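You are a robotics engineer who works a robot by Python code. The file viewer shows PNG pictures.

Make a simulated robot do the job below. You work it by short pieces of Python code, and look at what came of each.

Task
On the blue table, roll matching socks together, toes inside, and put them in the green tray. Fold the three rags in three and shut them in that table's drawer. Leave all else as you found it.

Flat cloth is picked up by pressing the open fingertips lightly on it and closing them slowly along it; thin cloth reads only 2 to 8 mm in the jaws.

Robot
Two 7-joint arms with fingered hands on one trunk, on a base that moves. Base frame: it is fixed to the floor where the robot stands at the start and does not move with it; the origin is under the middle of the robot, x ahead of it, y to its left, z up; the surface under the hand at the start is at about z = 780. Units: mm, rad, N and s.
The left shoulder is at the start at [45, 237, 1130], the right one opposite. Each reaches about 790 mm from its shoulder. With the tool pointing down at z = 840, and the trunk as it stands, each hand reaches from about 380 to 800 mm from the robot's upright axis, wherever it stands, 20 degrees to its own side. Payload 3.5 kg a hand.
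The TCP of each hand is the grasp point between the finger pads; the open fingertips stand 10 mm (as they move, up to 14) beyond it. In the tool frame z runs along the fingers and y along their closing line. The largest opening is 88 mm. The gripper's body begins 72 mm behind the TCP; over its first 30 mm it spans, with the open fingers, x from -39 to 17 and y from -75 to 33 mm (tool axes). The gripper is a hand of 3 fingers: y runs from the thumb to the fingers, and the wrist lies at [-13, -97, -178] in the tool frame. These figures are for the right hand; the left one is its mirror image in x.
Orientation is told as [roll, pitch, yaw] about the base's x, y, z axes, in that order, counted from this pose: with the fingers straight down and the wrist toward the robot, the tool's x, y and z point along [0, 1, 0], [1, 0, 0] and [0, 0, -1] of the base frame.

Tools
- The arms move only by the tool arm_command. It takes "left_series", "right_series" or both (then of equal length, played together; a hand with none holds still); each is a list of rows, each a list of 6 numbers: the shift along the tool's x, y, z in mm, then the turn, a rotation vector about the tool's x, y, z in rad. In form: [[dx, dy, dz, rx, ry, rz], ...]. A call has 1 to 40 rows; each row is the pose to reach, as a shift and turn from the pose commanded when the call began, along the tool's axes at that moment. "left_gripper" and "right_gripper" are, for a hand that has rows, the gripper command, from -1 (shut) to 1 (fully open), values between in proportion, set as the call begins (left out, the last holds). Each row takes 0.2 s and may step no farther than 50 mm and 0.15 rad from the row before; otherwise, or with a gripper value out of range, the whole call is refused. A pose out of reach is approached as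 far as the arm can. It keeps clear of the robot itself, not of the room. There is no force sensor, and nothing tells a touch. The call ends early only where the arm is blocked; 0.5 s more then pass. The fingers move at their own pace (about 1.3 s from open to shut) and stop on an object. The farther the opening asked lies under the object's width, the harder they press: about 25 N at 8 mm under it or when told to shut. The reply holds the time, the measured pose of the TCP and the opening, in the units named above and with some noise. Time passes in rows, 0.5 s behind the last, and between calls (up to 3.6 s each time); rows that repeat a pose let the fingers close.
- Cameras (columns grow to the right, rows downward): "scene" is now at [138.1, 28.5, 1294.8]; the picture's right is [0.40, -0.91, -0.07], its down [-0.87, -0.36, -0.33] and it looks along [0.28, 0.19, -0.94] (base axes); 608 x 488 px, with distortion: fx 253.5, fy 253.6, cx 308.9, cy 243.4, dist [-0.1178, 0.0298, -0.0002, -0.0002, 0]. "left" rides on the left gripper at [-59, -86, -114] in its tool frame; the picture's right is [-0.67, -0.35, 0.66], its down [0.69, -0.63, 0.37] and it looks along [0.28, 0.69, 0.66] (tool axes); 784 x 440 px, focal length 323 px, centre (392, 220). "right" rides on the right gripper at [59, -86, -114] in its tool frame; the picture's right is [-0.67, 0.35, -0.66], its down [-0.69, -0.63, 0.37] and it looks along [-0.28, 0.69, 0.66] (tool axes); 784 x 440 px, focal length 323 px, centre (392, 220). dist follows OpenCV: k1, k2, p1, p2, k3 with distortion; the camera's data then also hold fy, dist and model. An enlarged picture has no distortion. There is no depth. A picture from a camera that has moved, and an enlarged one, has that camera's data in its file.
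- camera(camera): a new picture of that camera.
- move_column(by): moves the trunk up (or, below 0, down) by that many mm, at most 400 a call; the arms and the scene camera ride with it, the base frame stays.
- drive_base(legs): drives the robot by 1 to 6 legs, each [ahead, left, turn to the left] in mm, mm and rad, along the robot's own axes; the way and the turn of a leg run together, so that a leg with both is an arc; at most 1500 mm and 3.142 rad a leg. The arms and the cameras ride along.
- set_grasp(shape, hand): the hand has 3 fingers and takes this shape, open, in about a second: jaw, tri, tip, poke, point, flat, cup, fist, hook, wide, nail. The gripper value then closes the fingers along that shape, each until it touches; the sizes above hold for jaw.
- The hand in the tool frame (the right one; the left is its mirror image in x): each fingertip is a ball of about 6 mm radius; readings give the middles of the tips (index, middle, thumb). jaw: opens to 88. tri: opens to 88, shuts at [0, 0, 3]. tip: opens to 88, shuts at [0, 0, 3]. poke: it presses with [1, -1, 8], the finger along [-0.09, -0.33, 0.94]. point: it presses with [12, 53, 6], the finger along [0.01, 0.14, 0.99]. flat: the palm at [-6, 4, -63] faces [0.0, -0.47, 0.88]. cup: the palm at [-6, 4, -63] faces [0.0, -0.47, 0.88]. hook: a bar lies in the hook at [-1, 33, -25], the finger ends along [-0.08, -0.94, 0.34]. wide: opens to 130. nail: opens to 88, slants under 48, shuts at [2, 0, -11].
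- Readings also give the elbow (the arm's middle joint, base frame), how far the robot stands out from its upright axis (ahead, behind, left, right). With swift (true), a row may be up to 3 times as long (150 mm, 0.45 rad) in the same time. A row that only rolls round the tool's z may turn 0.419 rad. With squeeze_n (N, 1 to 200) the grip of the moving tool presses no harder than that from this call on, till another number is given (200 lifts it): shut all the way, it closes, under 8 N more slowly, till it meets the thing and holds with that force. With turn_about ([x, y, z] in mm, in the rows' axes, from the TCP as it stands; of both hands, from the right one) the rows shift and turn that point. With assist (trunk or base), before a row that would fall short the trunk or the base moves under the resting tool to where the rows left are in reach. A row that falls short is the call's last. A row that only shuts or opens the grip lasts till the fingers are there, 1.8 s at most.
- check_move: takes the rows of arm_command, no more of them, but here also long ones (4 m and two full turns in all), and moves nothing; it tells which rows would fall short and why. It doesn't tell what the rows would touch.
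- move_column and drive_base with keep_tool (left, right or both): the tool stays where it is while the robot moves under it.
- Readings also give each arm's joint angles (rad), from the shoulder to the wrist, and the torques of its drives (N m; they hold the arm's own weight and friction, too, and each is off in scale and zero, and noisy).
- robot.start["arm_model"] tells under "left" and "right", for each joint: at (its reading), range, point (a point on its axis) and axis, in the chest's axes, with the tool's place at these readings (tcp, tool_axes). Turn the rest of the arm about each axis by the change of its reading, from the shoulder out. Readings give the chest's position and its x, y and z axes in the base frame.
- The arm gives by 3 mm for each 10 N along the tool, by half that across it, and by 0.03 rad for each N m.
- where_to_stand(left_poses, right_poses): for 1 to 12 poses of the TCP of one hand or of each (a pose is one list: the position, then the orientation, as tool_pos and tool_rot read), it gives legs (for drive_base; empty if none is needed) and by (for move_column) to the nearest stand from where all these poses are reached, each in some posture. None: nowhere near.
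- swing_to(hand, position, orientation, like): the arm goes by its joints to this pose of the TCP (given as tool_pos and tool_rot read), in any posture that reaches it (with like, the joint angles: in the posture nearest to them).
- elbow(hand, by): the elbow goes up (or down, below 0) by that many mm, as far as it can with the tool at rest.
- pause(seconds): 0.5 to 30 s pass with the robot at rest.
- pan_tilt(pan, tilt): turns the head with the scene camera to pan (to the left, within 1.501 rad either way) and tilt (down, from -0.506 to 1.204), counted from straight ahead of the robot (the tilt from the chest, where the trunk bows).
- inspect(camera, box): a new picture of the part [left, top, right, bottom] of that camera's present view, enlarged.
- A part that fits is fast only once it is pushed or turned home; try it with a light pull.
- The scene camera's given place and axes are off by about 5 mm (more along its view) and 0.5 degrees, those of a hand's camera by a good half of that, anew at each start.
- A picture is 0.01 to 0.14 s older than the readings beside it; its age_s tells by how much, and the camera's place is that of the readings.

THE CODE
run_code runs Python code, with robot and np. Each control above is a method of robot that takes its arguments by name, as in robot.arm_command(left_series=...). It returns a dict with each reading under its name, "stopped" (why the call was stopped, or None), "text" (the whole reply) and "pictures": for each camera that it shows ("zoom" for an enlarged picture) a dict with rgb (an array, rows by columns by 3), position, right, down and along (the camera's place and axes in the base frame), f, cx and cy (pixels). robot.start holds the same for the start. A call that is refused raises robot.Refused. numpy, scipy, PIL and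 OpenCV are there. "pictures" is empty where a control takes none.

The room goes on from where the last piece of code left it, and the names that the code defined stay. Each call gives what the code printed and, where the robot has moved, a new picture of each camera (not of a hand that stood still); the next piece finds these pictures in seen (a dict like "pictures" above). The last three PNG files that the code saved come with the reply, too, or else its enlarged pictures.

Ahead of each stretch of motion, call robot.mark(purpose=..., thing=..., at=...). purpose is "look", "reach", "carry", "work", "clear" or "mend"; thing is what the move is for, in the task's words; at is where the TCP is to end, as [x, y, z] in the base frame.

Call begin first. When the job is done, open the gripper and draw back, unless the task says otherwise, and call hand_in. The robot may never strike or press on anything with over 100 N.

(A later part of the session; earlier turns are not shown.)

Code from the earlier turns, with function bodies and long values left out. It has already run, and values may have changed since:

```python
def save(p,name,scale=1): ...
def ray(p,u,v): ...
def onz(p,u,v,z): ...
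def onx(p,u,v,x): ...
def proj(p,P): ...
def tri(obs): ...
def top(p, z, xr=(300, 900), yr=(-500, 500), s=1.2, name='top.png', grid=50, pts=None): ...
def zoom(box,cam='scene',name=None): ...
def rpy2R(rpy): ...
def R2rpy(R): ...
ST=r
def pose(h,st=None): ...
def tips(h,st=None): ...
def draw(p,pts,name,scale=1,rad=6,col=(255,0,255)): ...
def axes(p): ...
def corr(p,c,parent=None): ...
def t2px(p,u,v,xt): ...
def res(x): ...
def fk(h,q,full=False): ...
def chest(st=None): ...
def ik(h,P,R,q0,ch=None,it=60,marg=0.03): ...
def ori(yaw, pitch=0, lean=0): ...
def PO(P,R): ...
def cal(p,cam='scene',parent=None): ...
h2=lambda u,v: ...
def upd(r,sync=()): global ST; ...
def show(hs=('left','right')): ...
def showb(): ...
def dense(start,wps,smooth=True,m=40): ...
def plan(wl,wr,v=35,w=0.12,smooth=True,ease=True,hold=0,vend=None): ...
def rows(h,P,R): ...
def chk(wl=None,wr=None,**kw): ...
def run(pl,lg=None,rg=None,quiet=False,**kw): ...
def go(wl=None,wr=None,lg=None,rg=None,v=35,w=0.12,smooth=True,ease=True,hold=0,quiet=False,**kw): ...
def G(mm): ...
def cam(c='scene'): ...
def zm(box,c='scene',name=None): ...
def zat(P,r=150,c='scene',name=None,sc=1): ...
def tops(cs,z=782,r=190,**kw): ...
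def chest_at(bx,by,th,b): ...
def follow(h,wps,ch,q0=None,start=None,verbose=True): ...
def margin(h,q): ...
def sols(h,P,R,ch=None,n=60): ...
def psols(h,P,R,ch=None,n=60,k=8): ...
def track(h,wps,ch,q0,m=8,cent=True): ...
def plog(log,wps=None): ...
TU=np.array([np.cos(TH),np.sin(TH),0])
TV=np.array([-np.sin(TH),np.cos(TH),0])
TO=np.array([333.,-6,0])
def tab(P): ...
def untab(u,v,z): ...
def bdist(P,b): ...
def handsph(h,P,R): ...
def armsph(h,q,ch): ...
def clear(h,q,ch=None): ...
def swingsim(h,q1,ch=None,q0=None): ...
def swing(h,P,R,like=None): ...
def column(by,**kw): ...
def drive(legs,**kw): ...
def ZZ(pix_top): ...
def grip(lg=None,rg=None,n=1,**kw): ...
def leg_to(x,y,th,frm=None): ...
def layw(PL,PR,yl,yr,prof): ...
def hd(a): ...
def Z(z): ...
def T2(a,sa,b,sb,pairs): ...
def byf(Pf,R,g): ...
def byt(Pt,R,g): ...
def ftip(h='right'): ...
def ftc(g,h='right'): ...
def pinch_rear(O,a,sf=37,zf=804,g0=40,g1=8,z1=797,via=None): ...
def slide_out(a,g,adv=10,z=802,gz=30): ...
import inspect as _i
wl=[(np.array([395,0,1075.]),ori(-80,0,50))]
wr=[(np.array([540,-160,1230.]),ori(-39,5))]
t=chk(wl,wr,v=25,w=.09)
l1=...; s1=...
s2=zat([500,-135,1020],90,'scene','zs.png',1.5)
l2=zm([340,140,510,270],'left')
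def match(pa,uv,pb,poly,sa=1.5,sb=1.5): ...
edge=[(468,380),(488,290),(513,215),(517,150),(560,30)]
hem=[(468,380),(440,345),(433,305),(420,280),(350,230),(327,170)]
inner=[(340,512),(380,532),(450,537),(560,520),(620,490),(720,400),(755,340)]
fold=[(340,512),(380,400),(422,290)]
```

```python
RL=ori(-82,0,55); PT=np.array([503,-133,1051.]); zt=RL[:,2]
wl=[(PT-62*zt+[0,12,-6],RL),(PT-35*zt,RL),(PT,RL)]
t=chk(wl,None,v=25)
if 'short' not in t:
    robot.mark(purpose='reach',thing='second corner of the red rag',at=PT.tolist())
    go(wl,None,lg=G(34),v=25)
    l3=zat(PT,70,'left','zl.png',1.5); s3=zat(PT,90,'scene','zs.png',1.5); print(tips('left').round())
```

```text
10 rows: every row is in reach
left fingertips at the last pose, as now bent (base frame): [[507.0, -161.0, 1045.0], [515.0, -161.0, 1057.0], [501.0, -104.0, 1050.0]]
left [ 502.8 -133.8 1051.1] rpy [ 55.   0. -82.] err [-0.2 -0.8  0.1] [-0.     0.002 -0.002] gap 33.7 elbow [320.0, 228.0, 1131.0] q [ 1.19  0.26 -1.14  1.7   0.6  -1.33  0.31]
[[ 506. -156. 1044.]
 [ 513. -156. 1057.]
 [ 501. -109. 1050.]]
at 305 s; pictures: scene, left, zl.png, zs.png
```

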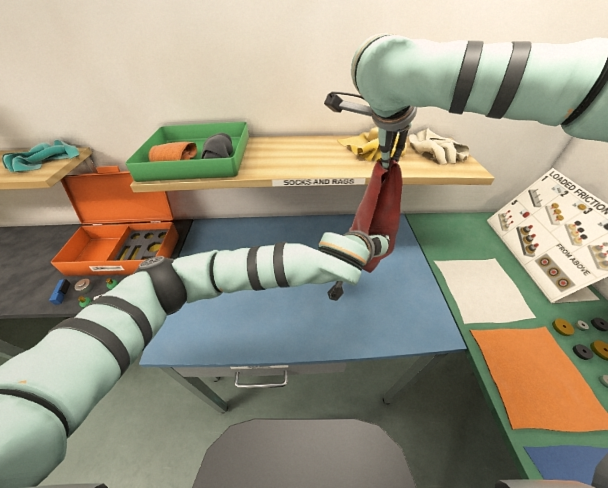

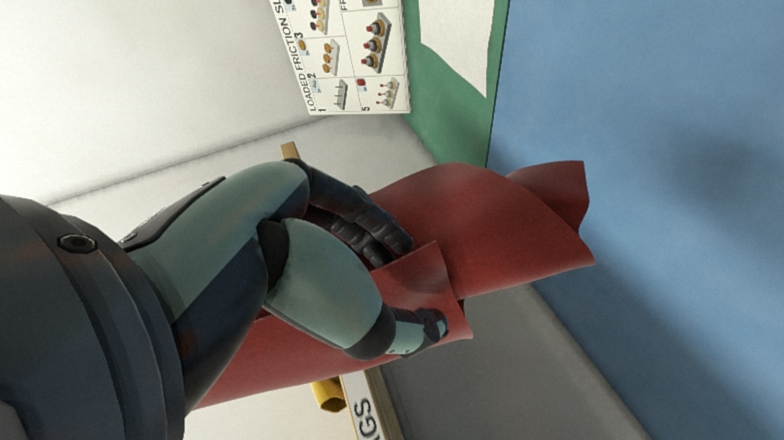

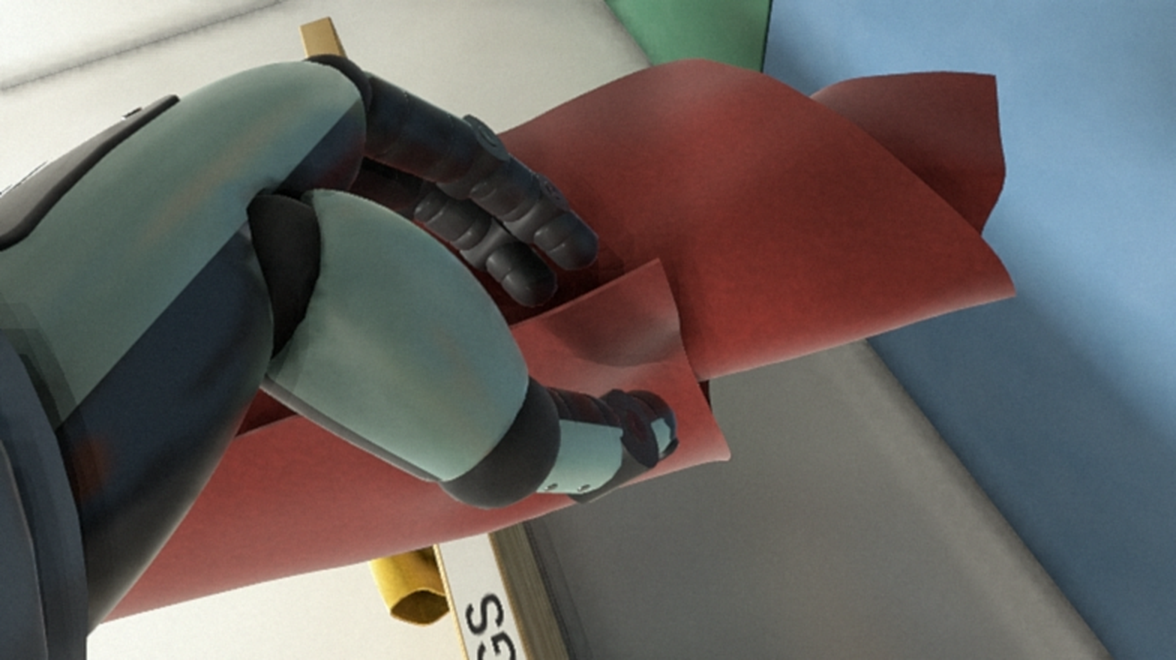

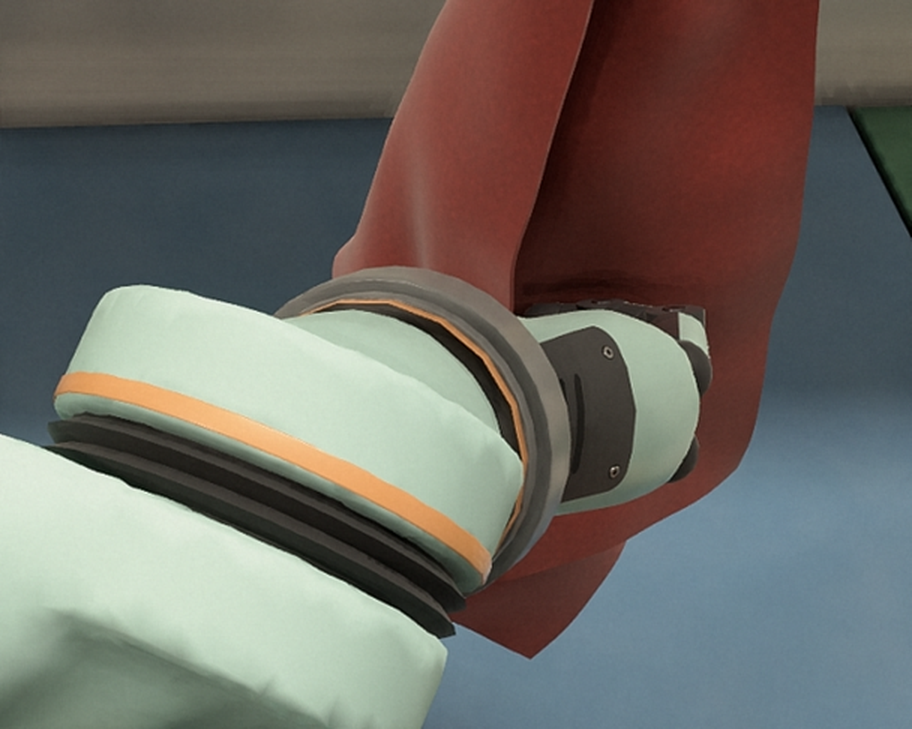

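```python
robot.mark(purpose='work',thing='second corner of the red rag',at=PT.tolist())
grip(lg=-1,squeeze_n=20)
l3=zat(PT,70,'left','zl.png',1.5); print(tips('left').round())
```

```text
left [ 502.7 -133.9 1051.3] rpy [ 55.   0. -82.] err [-0.3 -0.9  0.3] [-0.001  0.004 -0.002] gap 0.0 elbow [320.0, 228.0, 1131.0] q [ 1.19  0.26 -1.14  1.7   0.6  -1.33  0.31]
dt 2.8
[[ 504. -136. 1047.]
 [ 511. -131. 1058.]
 [ 505. -125. 1051.]]
at 307 s; pictures: scene, left, zl.png
```

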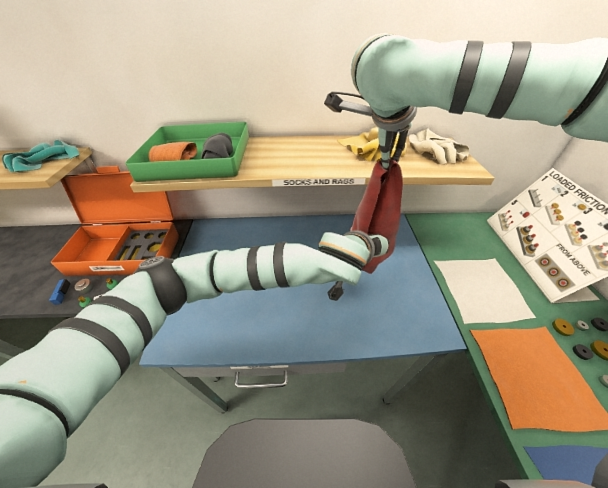

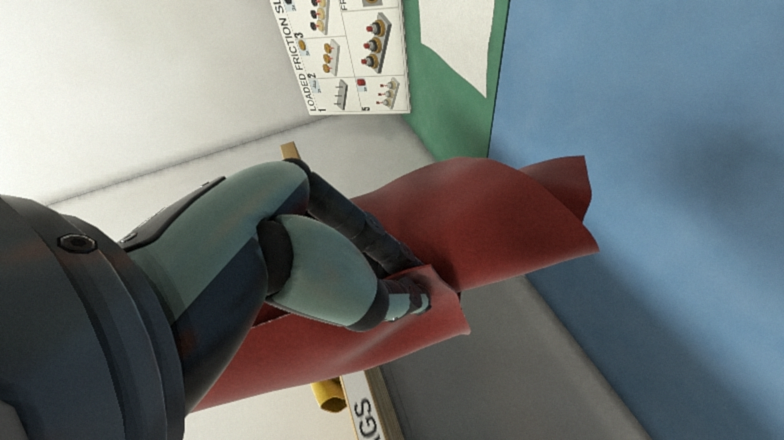

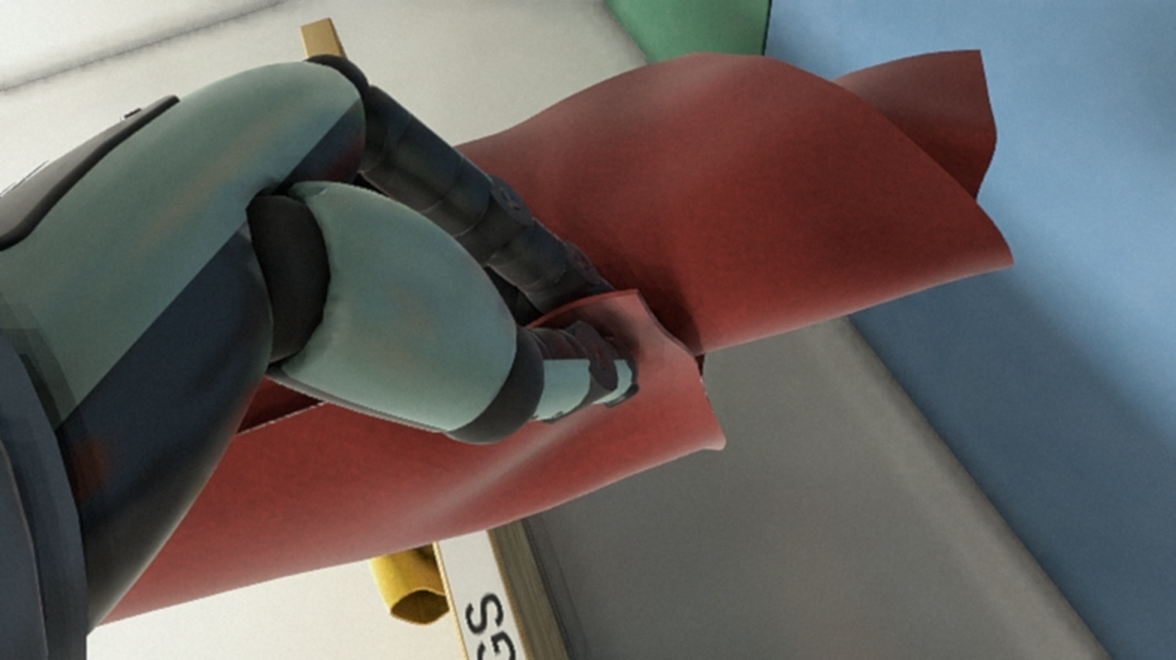

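```python
qR=np.array(ST['right_joint angles']); qL=np.array(ST['left_joint angles']); ch0=chest()
for yl,pt in ((-110,0),(-125,0),(-125,-15),(-140,-15)):
    l=track('left',[(np.array([480,110,1150.]),ori(yl,pt))],ch0,qL,m=20)[-1]
    print(yl,pt,round(l[0]),round(l[2],2),l[3].round(2),l[4][3].round())
    for b in (0,-50):
        ch=chest_at(-3,0,0,b)
        ll=track('left',[(np.array(p,float),ori(yl,pt)) for p in ([400,110,1080],[470,110,980],[560,110,880],[450,110,795])],ch,l[3],m=12)
        print('    b',b,[(round(x[0]),round(x[2],2)) for x in ll],ll[-1][3].round(2),ll[-1][4][3].round())
r=track('right',[(np.array([480,-70,1150.]),ori(35,0))],ch0,qR,m=20)[-1]; print(round(r[0]),round(r[2],2),r[3].round(2))
for b in (0,-50):
    ch=chest_at(-3,0,0,b)
    ll=track('right',[(np.array(p,float),ori(45,0)) for p in ([400,-70,1080],[470,-70,980],[560,-70,880],[450,-70,795])],ch,r[3],m=12)
    print('    b',b,[(round(x[0]),round(x[2],2)) for x in ll],ll[-1][3].round(2),ll[-1][4][3].round())
```

```text
-110 0 0 0.21 [ 1.4   0.86 -0.93  1.39  2.66 -1.85 -0.48] [ 311.  374. 1256.]
    b 0 [(0, 0.16), (0, 0.38), (0, 0.56), (0, 0.79)] [ 0.89  0.74 -0.75  1.62  2.08 -1.63 -0.64] [283. 391. 962.]
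    b -50 [(1, 0.03), (0, 0.26), (0, 0.47), (0, 0.67)] [ 1.09  0.93 -0.85  1.81  2.19 -1.51 -0.54] [316. 421. 959.]
-125 0 0 0.03 [ 1.46  0.79 -0.99  1.26  2.83 -2.06 -0.63] [ 322.  351. 1265.]
    b 0 [(4, 0.03), (0, 0.21), (0, 0.42), (0, 0.65)] [ 0.94  0.67 -0.76  1.51  2.22 -1.86 -0.78] [298. 369. 963.]
    b -50 [(37, 0.03), (0, 0.08), (0, 0.29), (0, 0.52)] [ 1.13  0.86 -0.86  1.71  2.34 -1.73 -0.7 ] [331. 401. 956.]
-125 -15 0 0.2 [ 1.55  0.8  -1.09  1.38  2.66 -2.01 -0.55] [ 323.  345. 1290.]
    b 0 [(0, 0.09), (0, 0.35), (0, 0.55), (0, 0.83)] [ 1.11  0.76 -1.03  1.65  2.03 -1.68 -0.66] [ 321.  375. 1007.]
    b -50 [(18, 0.03), (0, 0.18), (0, 0.4), (0, 0.68)] [ 1.33  0.91 -1.1   1.83  2.16 -1.62 -0.56] [ 352.  395. 1001.]
-140 -15 0 0.1 [ 1.6   0.78 -1.16  1.33  2.77 -2.11 -0.76] [ 326.  333. 1299.]
    b 0 [(5, 0.03), (0, 0.24), (0, 0.45), (0, 0.73)] [ 1.17  0.74 -1.1   1.61  2.13 -1.74 -0.88] [ 332.  366. 1018.]
    b -50 [(31, 0.03), (0, 0.09), (0, 0.3), (0, 0.61)] [ 1.37  0.88 -1.14  1.79  2.25 -1.72 -0.77] [ 360.  384. 1006.]
0 0.59 [ 1.56  0.99 -1.18  1.92  1.7  -1.34  1.12]
    b 0 [(0, 0.23), (0, 0.41), (0, 0.83), (0, 0.48)] [ 1.06  0.91 -1.2   2.04  1.03 -1.1   0.99] [ 297. -416. 1014.]
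    b -50 [(0, 0.27), (0, 0.35), (0, 0.69), (0, 0.3)] [ 1.22  1.01 -1.16  2.21  1.16 -1.23  1.12] [ 325. -427.  991.]
at 307 s; pictures: none, as the robot has not moved
```

```python
wl=[(np.array([478,-40,1075.]),ori(-92,-3,38)),(np.array([478,55,1115.]),ori(-105,-7,18)),(np.array([480,112,1160.]),ori(-116,-10,0))]
wr=[(np.array([522,-135,1212.]),ori(-14,3)),(np.array([500,-102,1188.]),ori(11,2)),(np.array([480,-68,1160.]),ori(35,0))]
t=chk(wl,wr,v=25,w=.1)
if 'short' not in t:
    robot.mark(purpose='work',thing='red rag (spread it)',at=[480,112,1160])
    go(wl,wr,v=25,w=.1,hold=2)
    s1=zat([480,20,1030],220,'scene','zs.png',1.5)
```

```text
14 rows: every row is in reach
left fingertips at the last pose, as now bent (base frame): [[475.0, 113.0, 1157.0], [489.0, 109.0, 1158.0], [486.0, 119.0, 1159.0]]
right fingertips at the last pose, as now bent (base frame): [[476.0, -64.0, 1156.0], [485.0, -77.0, 1155.0], [472.0, -74.0, 1156.0]]
left [ 480.7  112.  1160.8] rpy [   0.   10. -116.] err [0.7 0.  0.8] [ 0.    -0.002 -0.006] gap 0.0 elbow [316.0, 361.0, 1295.0] q [ 1.55  0.86 -1.08  1.4   2.67 -1.91 -0.49]
right [ 480.7  -68.7 1159.8] rpy [ 0. -0. 35.] err [ 0.7 -0.7 -0.2] [0.004 0.    0.002] gap 0.0 elbow [298.0, -399.0, 1298.0] q [ 1.52  0.98 -1.09  1.93  1.73 -1.42  1.13]
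at 314 s; pictures: scene, right, left, zs.png
```

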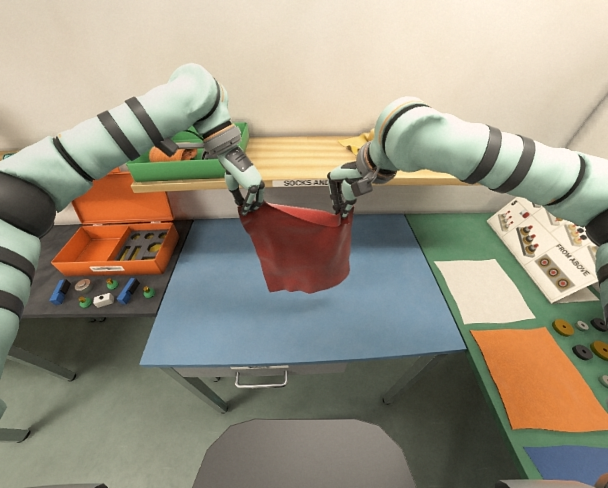

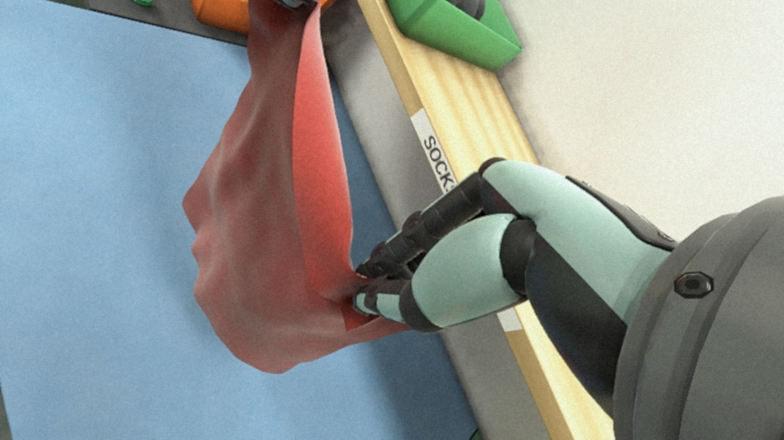

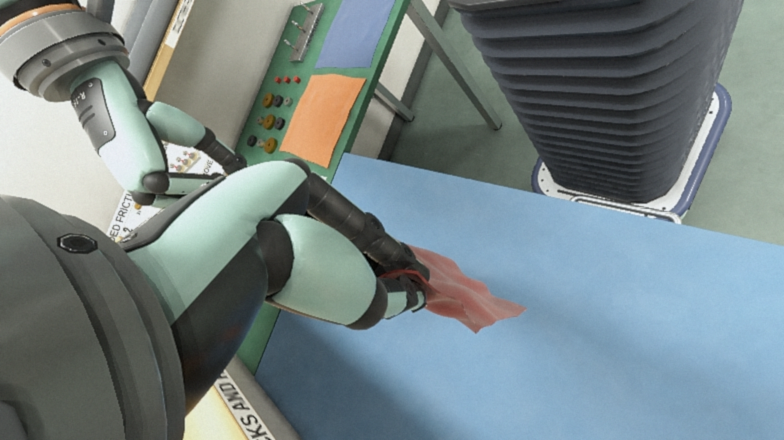

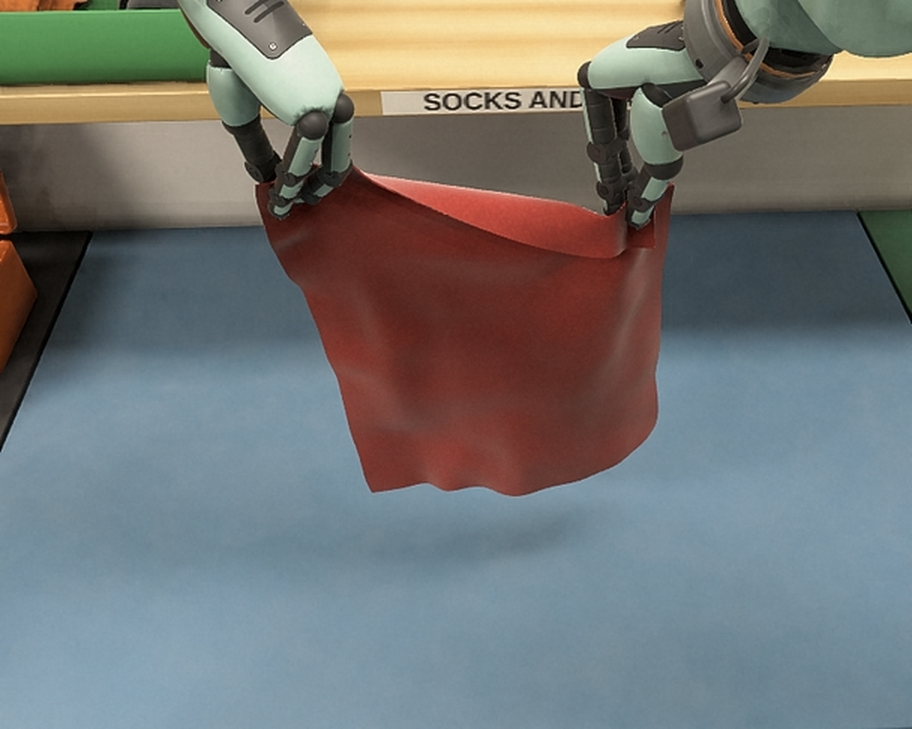

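```python
l1=cam('left'); r1=cam('right')
print('D',tri([(s1,373/1.5,491/1.5),(l1,526,309),(r1,183,203)]))
lz=zm([380,220,560,350],'left'); save(lz,'zl.png',1.5)
rz=zm([150,150,450,400],'right'); save(rz,'zr.png',1.5)
s2=zat([480,20,1150],110,'scene','zs.png',1.5)
```

```text
D (array([492.4,  95.6, 870.1]), [2.2, 1.1, 2.1])
at 316 s; pictures: zl.png, zr.png, zs.png
```

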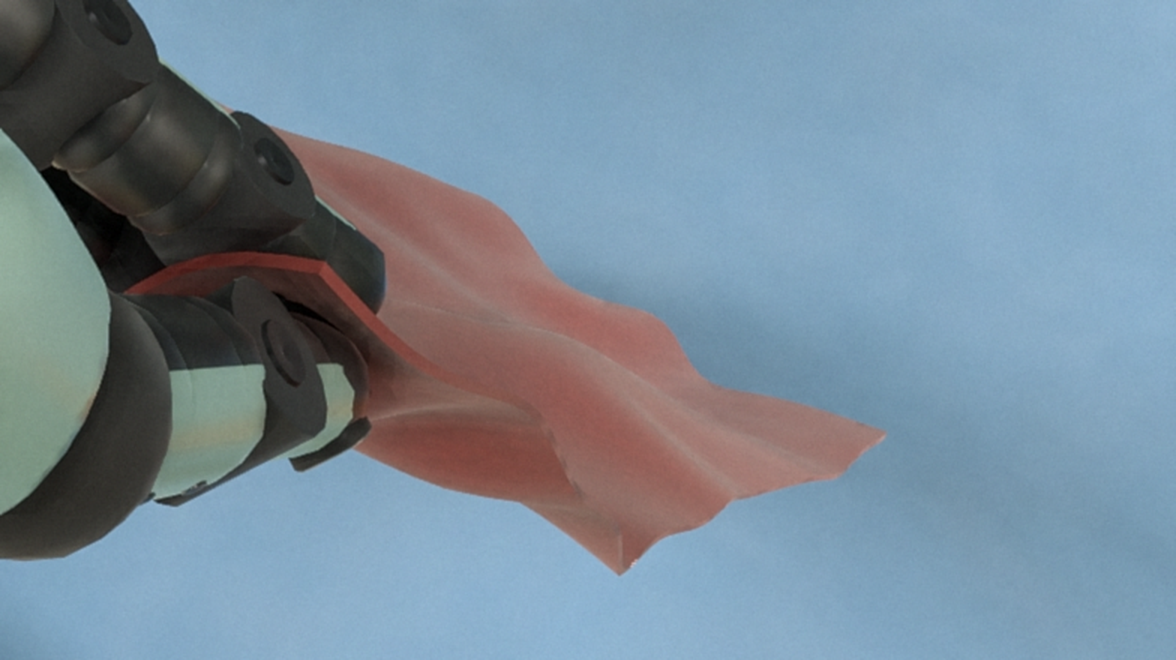

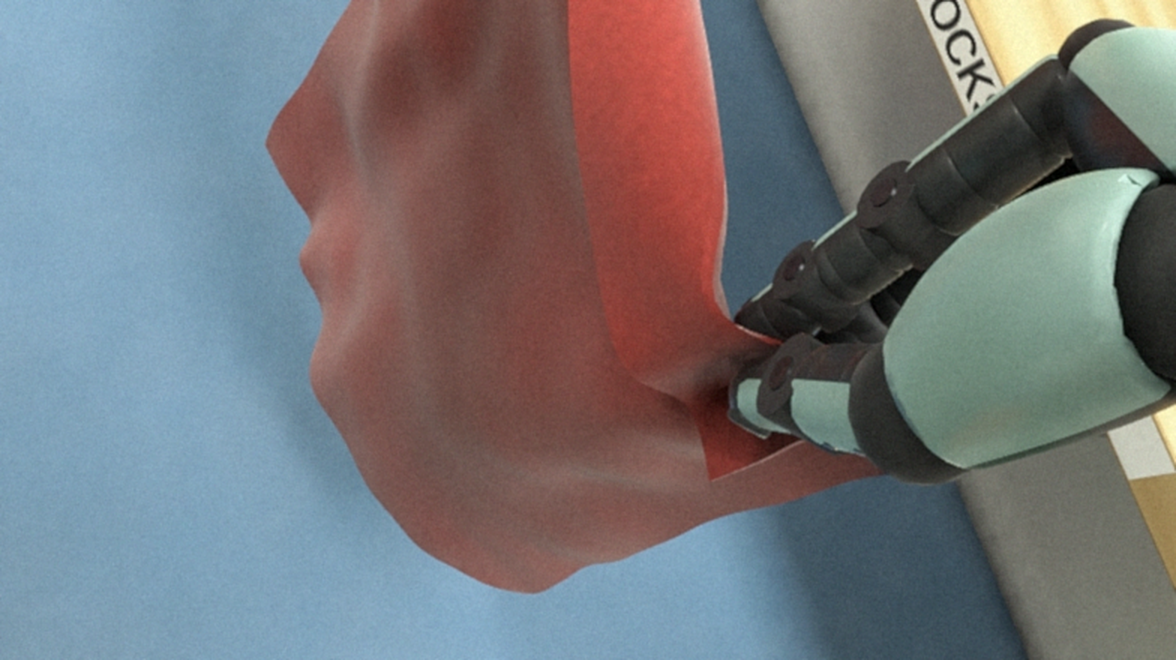

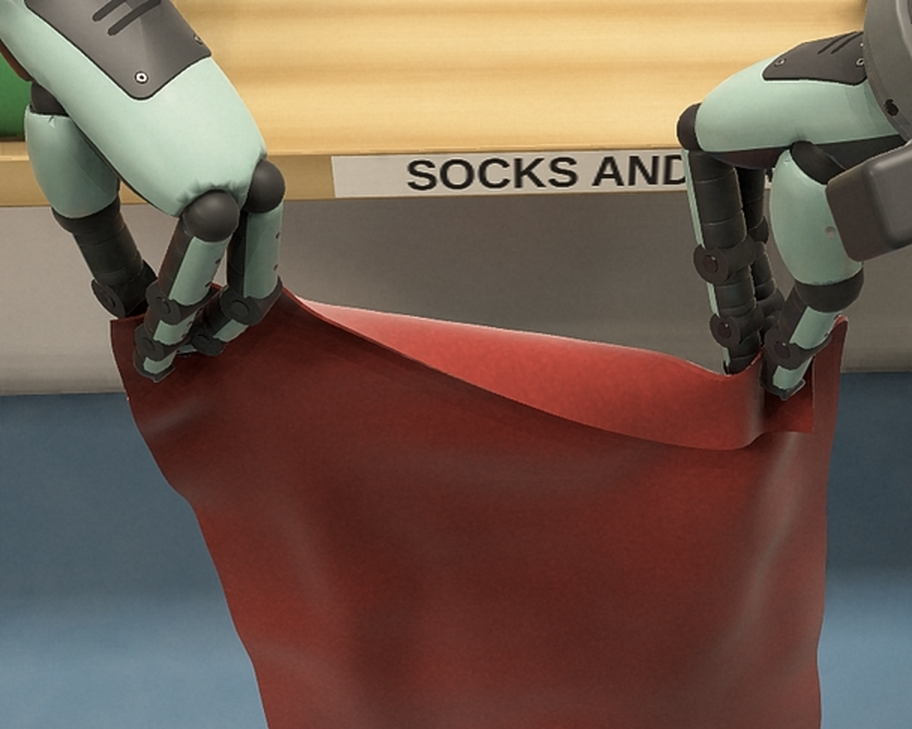

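```python
for z in (870,890): print('A',onz(lz,620/1.5,575/1.5,z).round())
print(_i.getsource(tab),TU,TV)
qR=np.array(ST['right_joint angles']); qL=np.array(ST['left_joint angles'])
for b in (48,20):
  ch=chest_at(0,0,0,b)
  prof=[(470,1090),(385,1080),(405,1060),(445,1030),(530,950),(605,880),(570,850),(520,800)]
  ll=track('left',[(np.array([x,112,z],float),ori(-116,-10)) for x,z in prof],ch,qL,m=10)
  rr=track('right',[(np.array([x,-68,z],float),ori(5 if x>0 and z>860 else 40)) for x,z in prof],ch,qR,m=10)
  print(b,[(round(x[0]),round(x[2],2)) for x in ll],'\n  ',[(round(x[0]),round(x[2],2)) for x in rr])
```

```text
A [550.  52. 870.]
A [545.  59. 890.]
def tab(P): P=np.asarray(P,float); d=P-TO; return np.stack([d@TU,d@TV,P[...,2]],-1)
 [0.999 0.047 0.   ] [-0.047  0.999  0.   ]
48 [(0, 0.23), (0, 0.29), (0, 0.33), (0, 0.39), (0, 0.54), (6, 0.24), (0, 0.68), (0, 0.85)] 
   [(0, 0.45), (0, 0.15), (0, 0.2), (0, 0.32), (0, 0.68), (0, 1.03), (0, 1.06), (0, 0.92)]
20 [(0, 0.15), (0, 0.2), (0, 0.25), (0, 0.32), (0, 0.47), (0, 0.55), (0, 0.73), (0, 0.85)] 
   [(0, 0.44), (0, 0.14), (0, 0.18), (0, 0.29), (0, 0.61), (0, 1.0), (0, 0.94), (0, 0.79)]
at 316 s; pictures: none, as the robot has not moved
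```

```python
robot.mark(purpose='carry',thing='red rag',at=[455,350,1085])
drive([leg_to(-20,215,0.047)])
column(-72)
s1=zat([460,250,950],260,'scene','zs.png',1.5)
```

```text
base [-15.2, 209.2, 0.051] chest [-29.9, 212.9, 1243.5] 3.1 travel [-319.0, 136.0] out [580.0, 260.0, 440.0, 460.0] head [0.002, 0.749] t 317.9
left [ 456.8  350.2 1160.7] rpy [   0.   10. -114.] err [0. 0. 0.] [0. 0. 0.] gap 0.0 elbow [281.0, 590.0, 1295.0] q [ 1.55  0.86 -1.08  1.41  2.67 -1.91 -0.49]
right [ 465.1  169.5 1160.1] rpy [ 0.  0. 38.] err [0. 0. 0.] [0. 0. 0.] gap 0.0 elbow [298.0, -170.0, 1299.0] q [ 1.52  0.98 -1.1   1.93  1.73 -1.42  1.13]
base [-15.0, 209.0, 0.049] chest [-10.1, 211.9, 1171.5] 6.7 travel [-247.0, 208.0] out [580.0, 260.0, 450.0, 460.0] head [0.0, 0.749] t 319.4
left [ 456.3  348.  1090. ] rpy [   0.   10. -114.] err [0. 0. 0.] [0. 0. 0.] gap 0.0 elbow [297.0, 601.0, 1209.0] q [ 1.55  0.9  -0.98  1.52  2.65 -1.94 -0.39]
right [ 464.4  167.7 1089.4] rpy [ 0.  0. 38.] err [0. 0. 0.] [0. 0. 0.] gap 0.0 elbow [311.0, -176.0, 1240.0] q [ 1.64  1.04 -1.14  2.01  1.74 -1.4   1.2 ]
at 319 s; pictures: scene, right, left, zs.png
```

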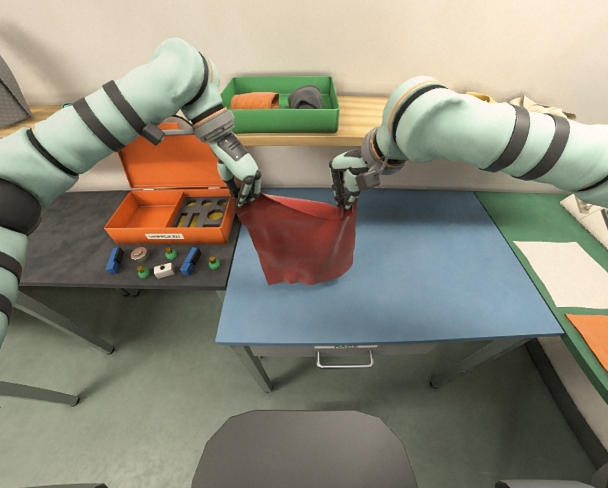

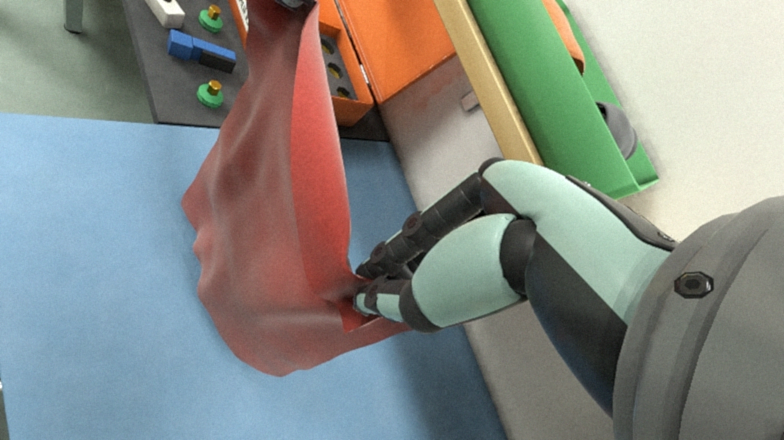

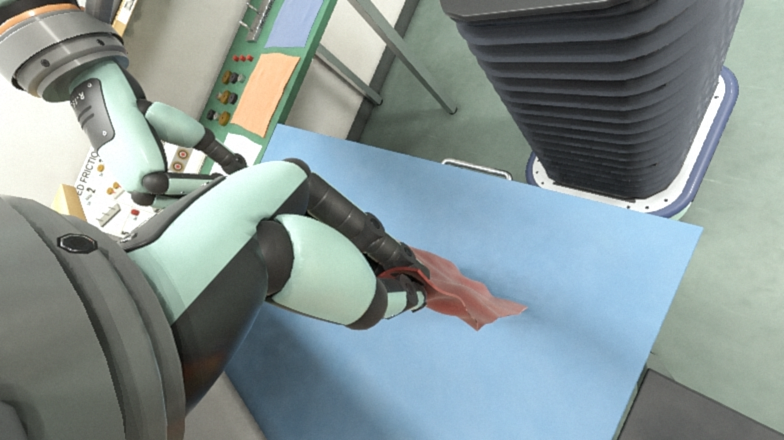

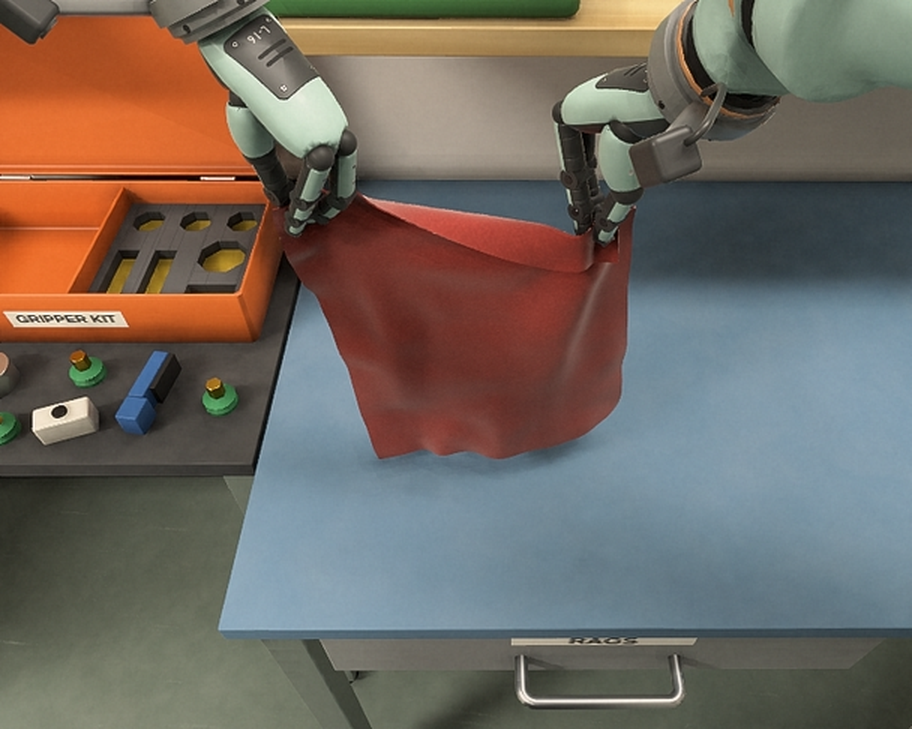

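```python
print(TO, tab(pose('left')[0]).round(), tab(pose('right')[0]).round())
def T(u,v,z): return np.array([*(TO+u*TU+v*TV)[:2],z],float)
def oT(y,p=0,l=0): return ori(y+2.7,p,l)
vL=tab(pose('left')[0])[1]; vR=vL-181
prof=[(80,308),(42,300),(48,284),(72,262),(120,216),(180,160),(238,106)]
wl=[(T(u,vL,780+h),oT(-116,-10)) for u,h in prof]
wr=[(T(u,vR,780+h-(4 if i==0 else 10)),oT(15 if i==0 else 3)) for i,(u,h) in enumerate(prof)]
t=chk(wl,wr,v=22,w=.1)
if 'short' not in t:
    robot.mark(purpose='work',thing='red rag (lay it flat)',at=wl[-1][0].tolist())
    go(wl,wr,v=22,w=.1)
    s1=zat(T(150,vL-90,800),200,'scene','zs.png',1.5)
    top([cam(),s1],782,xr=(300,680),yr=(60,460),s=2.2,grid=20,name='top.png')
```

```text
[333.  -6.   0.] [ 140.  348. 1090.] [ 139.  167. 1089.]
20 rows: every row is in reach
left fingertips at the last pose, as now bent (base frame): [[551.0, 355.0, 882.0], [565.0, 350.0, 881.0], [560.0, 357.0, 884.0]]
right fingertips at the last pose, as now bent (base frame): [[563.0, 178.0, 873.0], [564.0, 163.0, 871.0], [554.0, 170.0, 872.0]]
left [554.8 353.  884.7] rpy [  -0.   10. -113.] err [ 0.4  0.4 -1.3] [0.002 0.003 0.002] gap 0.0 elbow [321.0, 511.0, 1103.0] q [ 1.33  0.48 -0.97  0.79  2.26 -1.82 -0.97]
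right [564.3 171.6 874.7] rpy [-0.  0.  6.] err [ 1.4 -0.2 -1.3] [-0.002 -0.     0.006] gap 0.0 elbow [347.0, -99.0, 1139.0] q [ 1.43  0.68 -1.48  1.55  1.14 -1.27  1.74]
at 325 s; pictures: scene, right, left, zs.png, top.png
```

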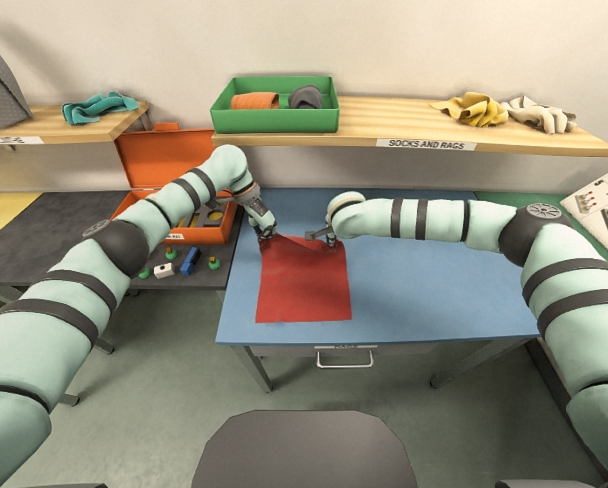

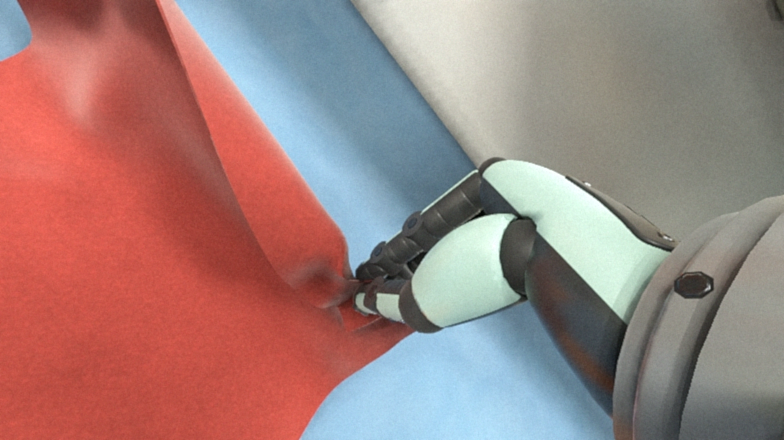

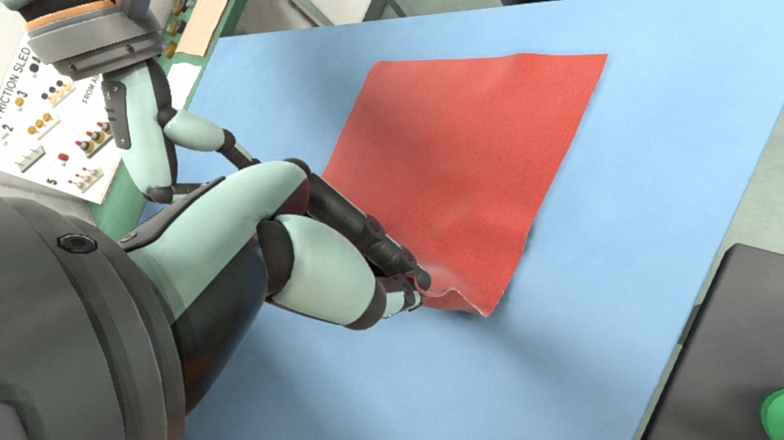

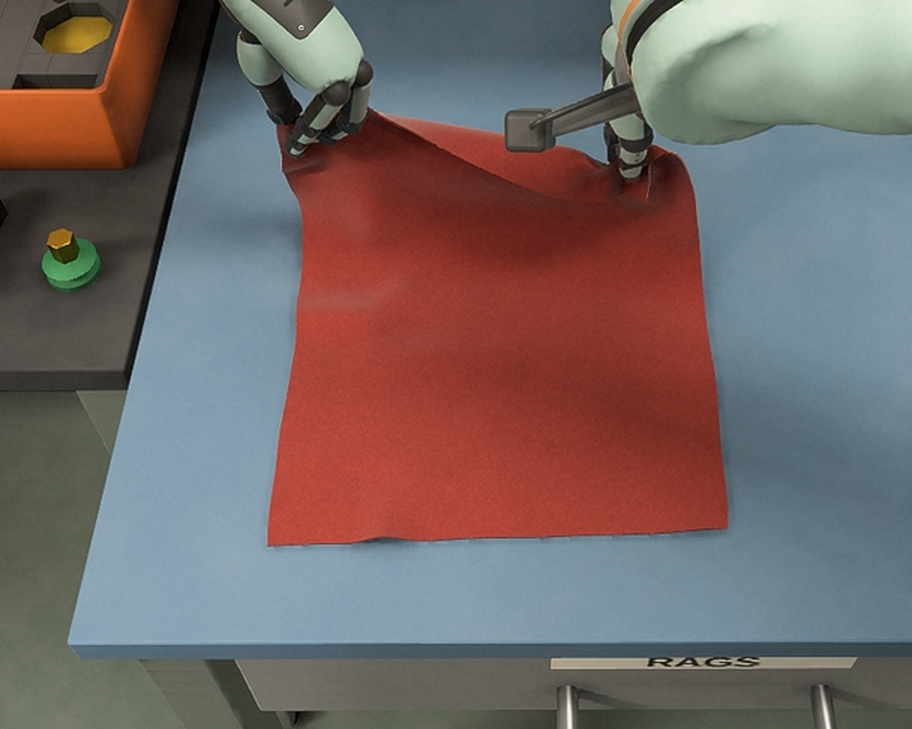

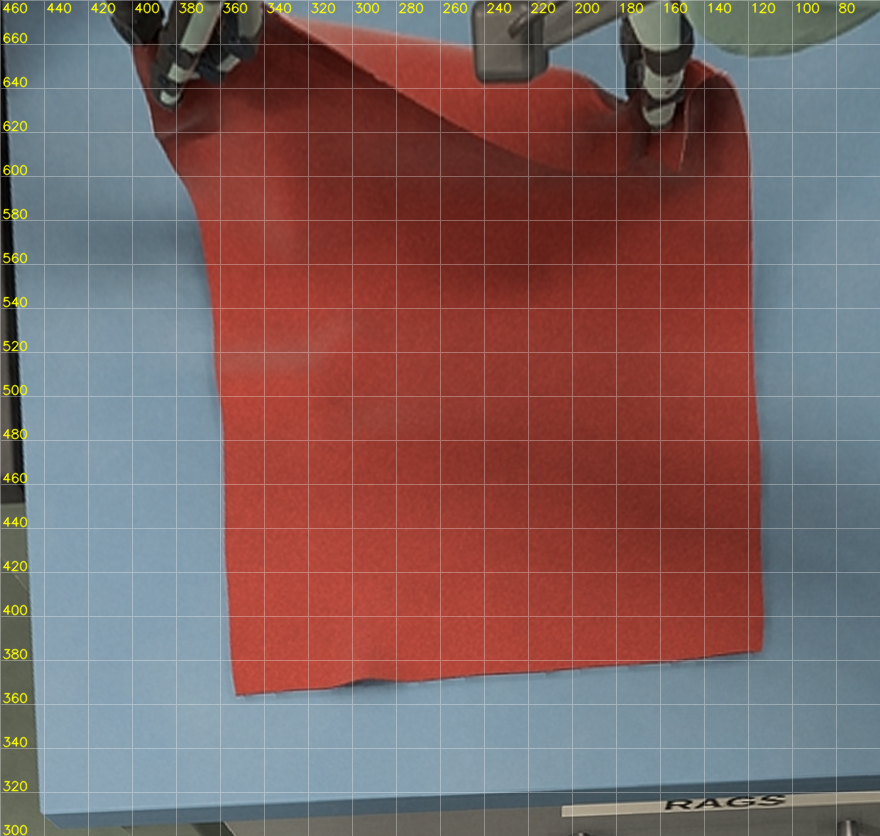

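```python
wl=[(np.array([528,349,876.]),oT(-118,-10)),(np.array([503,345,846.]),oT(-122,-10)),(np.array([494,344,815.]),oT(-126,-10)),(np.array([494,344,799.]),oT(-128,-10))]
wr=[(np.array([545,170,866.]),oT(12)),(np.array([528,167,840.]),oT(24)),(np.array([523,166,813.]),oT(33)),(np.array([523,166,799.]),oT(36))]
t=chk(wl,wr,v=18,w=.1)
if 'short' not in t:
    robot.mark(purpose='work',thing='red rag (first fold)',at=wl[-1][0].tolist())
    go(wl,wr,v=18,w=.1)
    s1=zat(T(150,vL-90,800),170,'scene','zs.png',1.5)
    top([cam(),s1],784,xr=(300,680),yr=(60,460),s=2.2,grid=20,name='top.png')
```

```text
8 rows: every row is in reach
left fingertips at the last pose, as now bent (base frame): [[493.0, 350.0, 796.0], [503.0, 338.0, 793.0], [501.0, 346.0, 796.0]]
right fingertips at the last pose, as now bent (base frame): [[520.0, 170.0, 795.0], [529.0, 159.0, 793.0], [517.0, 160.0, 794.0]]
left [495.1 344.4 797.6] rpy [   0.   10. -125.] err [ 1.1  0.4 -1.4] [ 0.001 -0.001  0.004] gap 0.0 elbow [295.0, 532.0, 1045.0] q [ 1.13  0.5  -1.    1.02  2.12 -1.74 -1.09]
right [524.6 165.6 797.9] rpy [-0.  0. 39.] err [ 1.6 -0.4 -1.1] [-0.002 -0.002 -0.   ] gap 0.0 elbow [331.0, -130.0, 1108.0] q [ 1.31  0.75 -1.59  1.56  1.   -0.71  1.06]
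at 328 s; pictures: scene, right, left, zs.png, top.png
```

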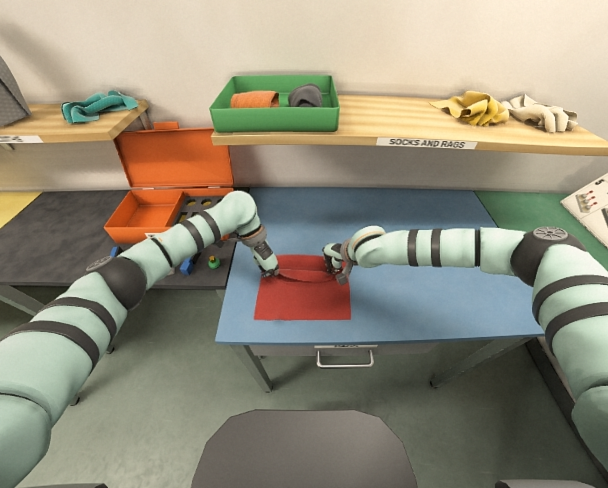

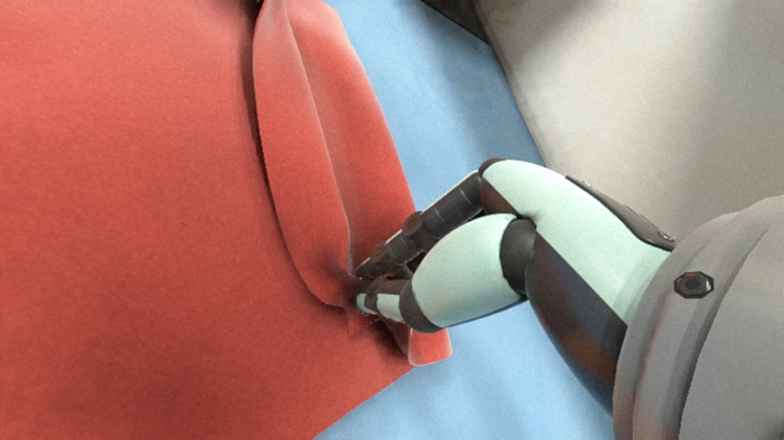

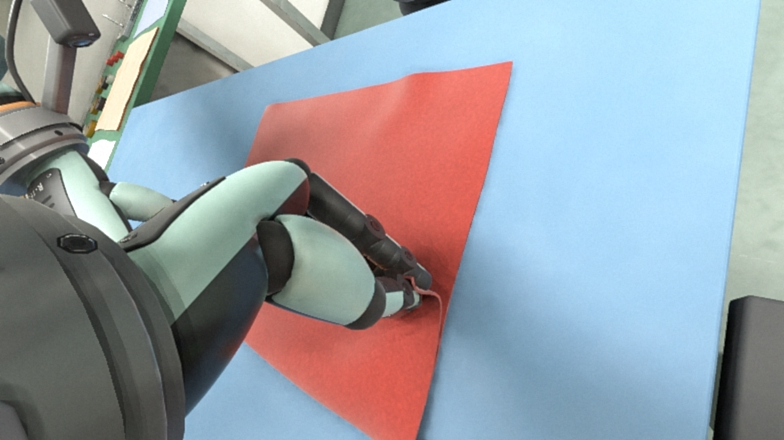

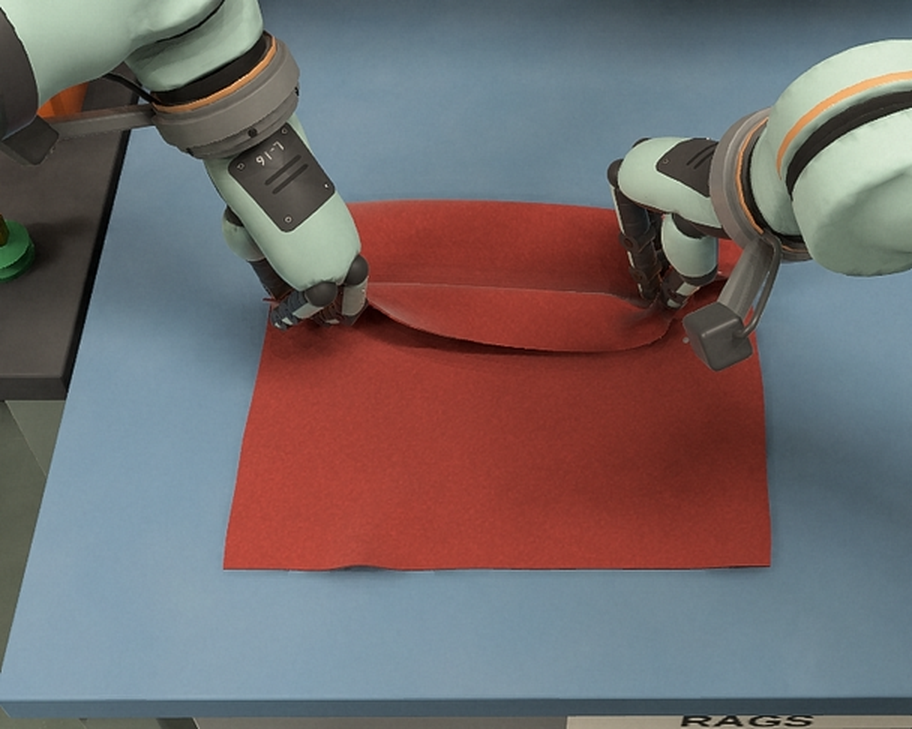

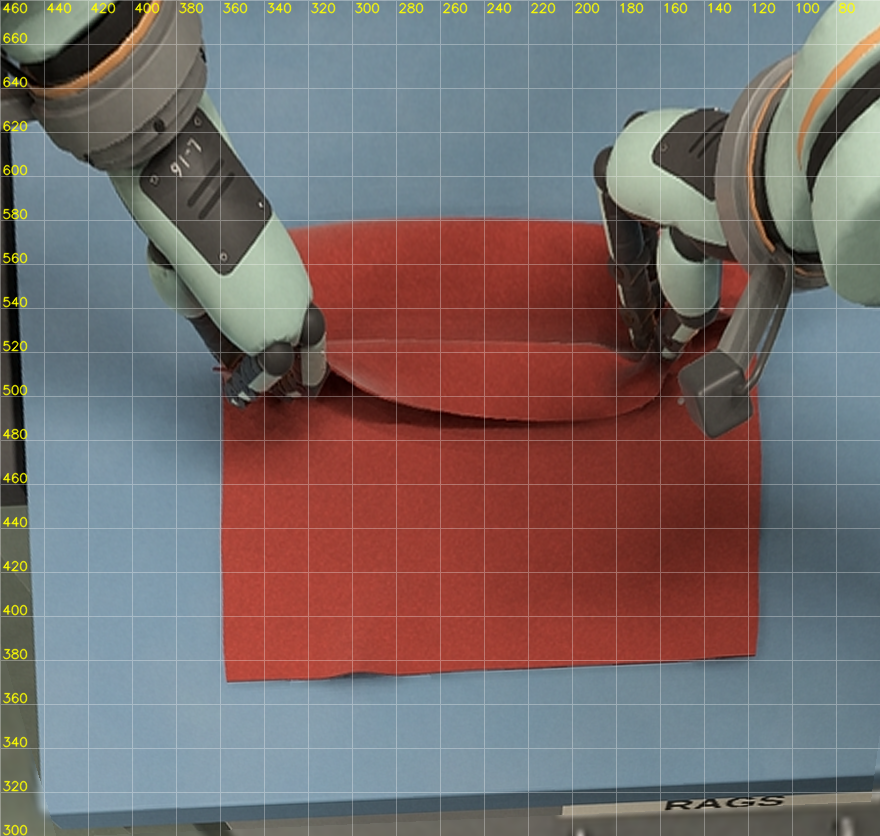

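```python
robot.mark(purpose='clear',thing='red rag (first fold)',at=[440,345,850])
grip(lg=G(44),rg=G(44))
wl=[(np.array([480,340,806.]),oT(-126,-10)),(np.array([462,338,832.]),oT(-105,-7)),(np.array([425,338,850.]),oT(-55,-2)),(np.array([405,340,835.]),oT(-8,2))]
wr=[(np.array([521,165,812.]),oT(36)),(np.array([505,160,840.]),oT(30)),(np.array([455,145,855.]),oT(18,1)),(np.array([416,135,835.]),oT(8,2))]
t=chk(wl,wr,v=30,w=.14)
if 'short' not in t:
    robot.mark(purpose='reach',thing='near corners of the red rag',at=wl[-1][0].tolist())
    go(wl,wr,v=30,w=.14)
    s1=zat(T(150,vL-90,800),170,'scene','zs.png',1.5)
    top([cam(),s1],784,xr=(300,680),yr=(60,460),s=2.2,grid=20,name='top.png')
```

```text
left [495.  344.2 797.5] rpy [   0.   10. -125.] err [ 1.   0.2 -1.5] [ 0.001 -0.001  0.004] gap 43.6 elbow [295.0, 532.0, 1045.0] q [ 1.13  0.5  -1.    1.02  2.12 -1.74 -1.09]
right [524.6 165.5 798. ] rpy [-0.  0. 39.] err [ 1.6 -0.5 -1. ] [-0.002 -0.002 -0.   ] gap 43.6 elbow [331.0, -130.0, 1108.0] q [ 1.31  0.75 -1.59  1.56  1.   -0.71  1.06]
dt 1.2
17 rows: every row is in reach
left fingertips at the last pose, as now bent (base frame): [[433.0, 333.0, 832.0], [435.0, 348.0, 831.0], [377.0, 343.0, 830.0]]
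right fingertips at the last pose, as now bent (base frame): [[444.0, 145.0, 831.0], [447.0, 130.0, 831.0], [389.0, 130.0, 829.0]]
left [405.3 340.5 834. ] rpy [ 0. -2. -5.] err [ 0.3  0.5 -1. ] [ 0.     0.002 -0.   ] gap 43.6 elbow [183.0, 622.0, 972.0] q [ 0.65  0.72 -0.91  2.15  0.8  -1.76  1.64]
right [417.2 134.5 833.3] rpy [-0. -2. 11.] err [ 1.2 -0.5 -1.7] [-0.002 -0.002  0.   ] gap 43.6 elbow [306.0, -172.0, 1093.0] q [ 1.18  0.87 -1.51  2.14  0.85 -1.55  2.09]
at 333 s; pictures: scene, right, left, zs.png, top.png
```

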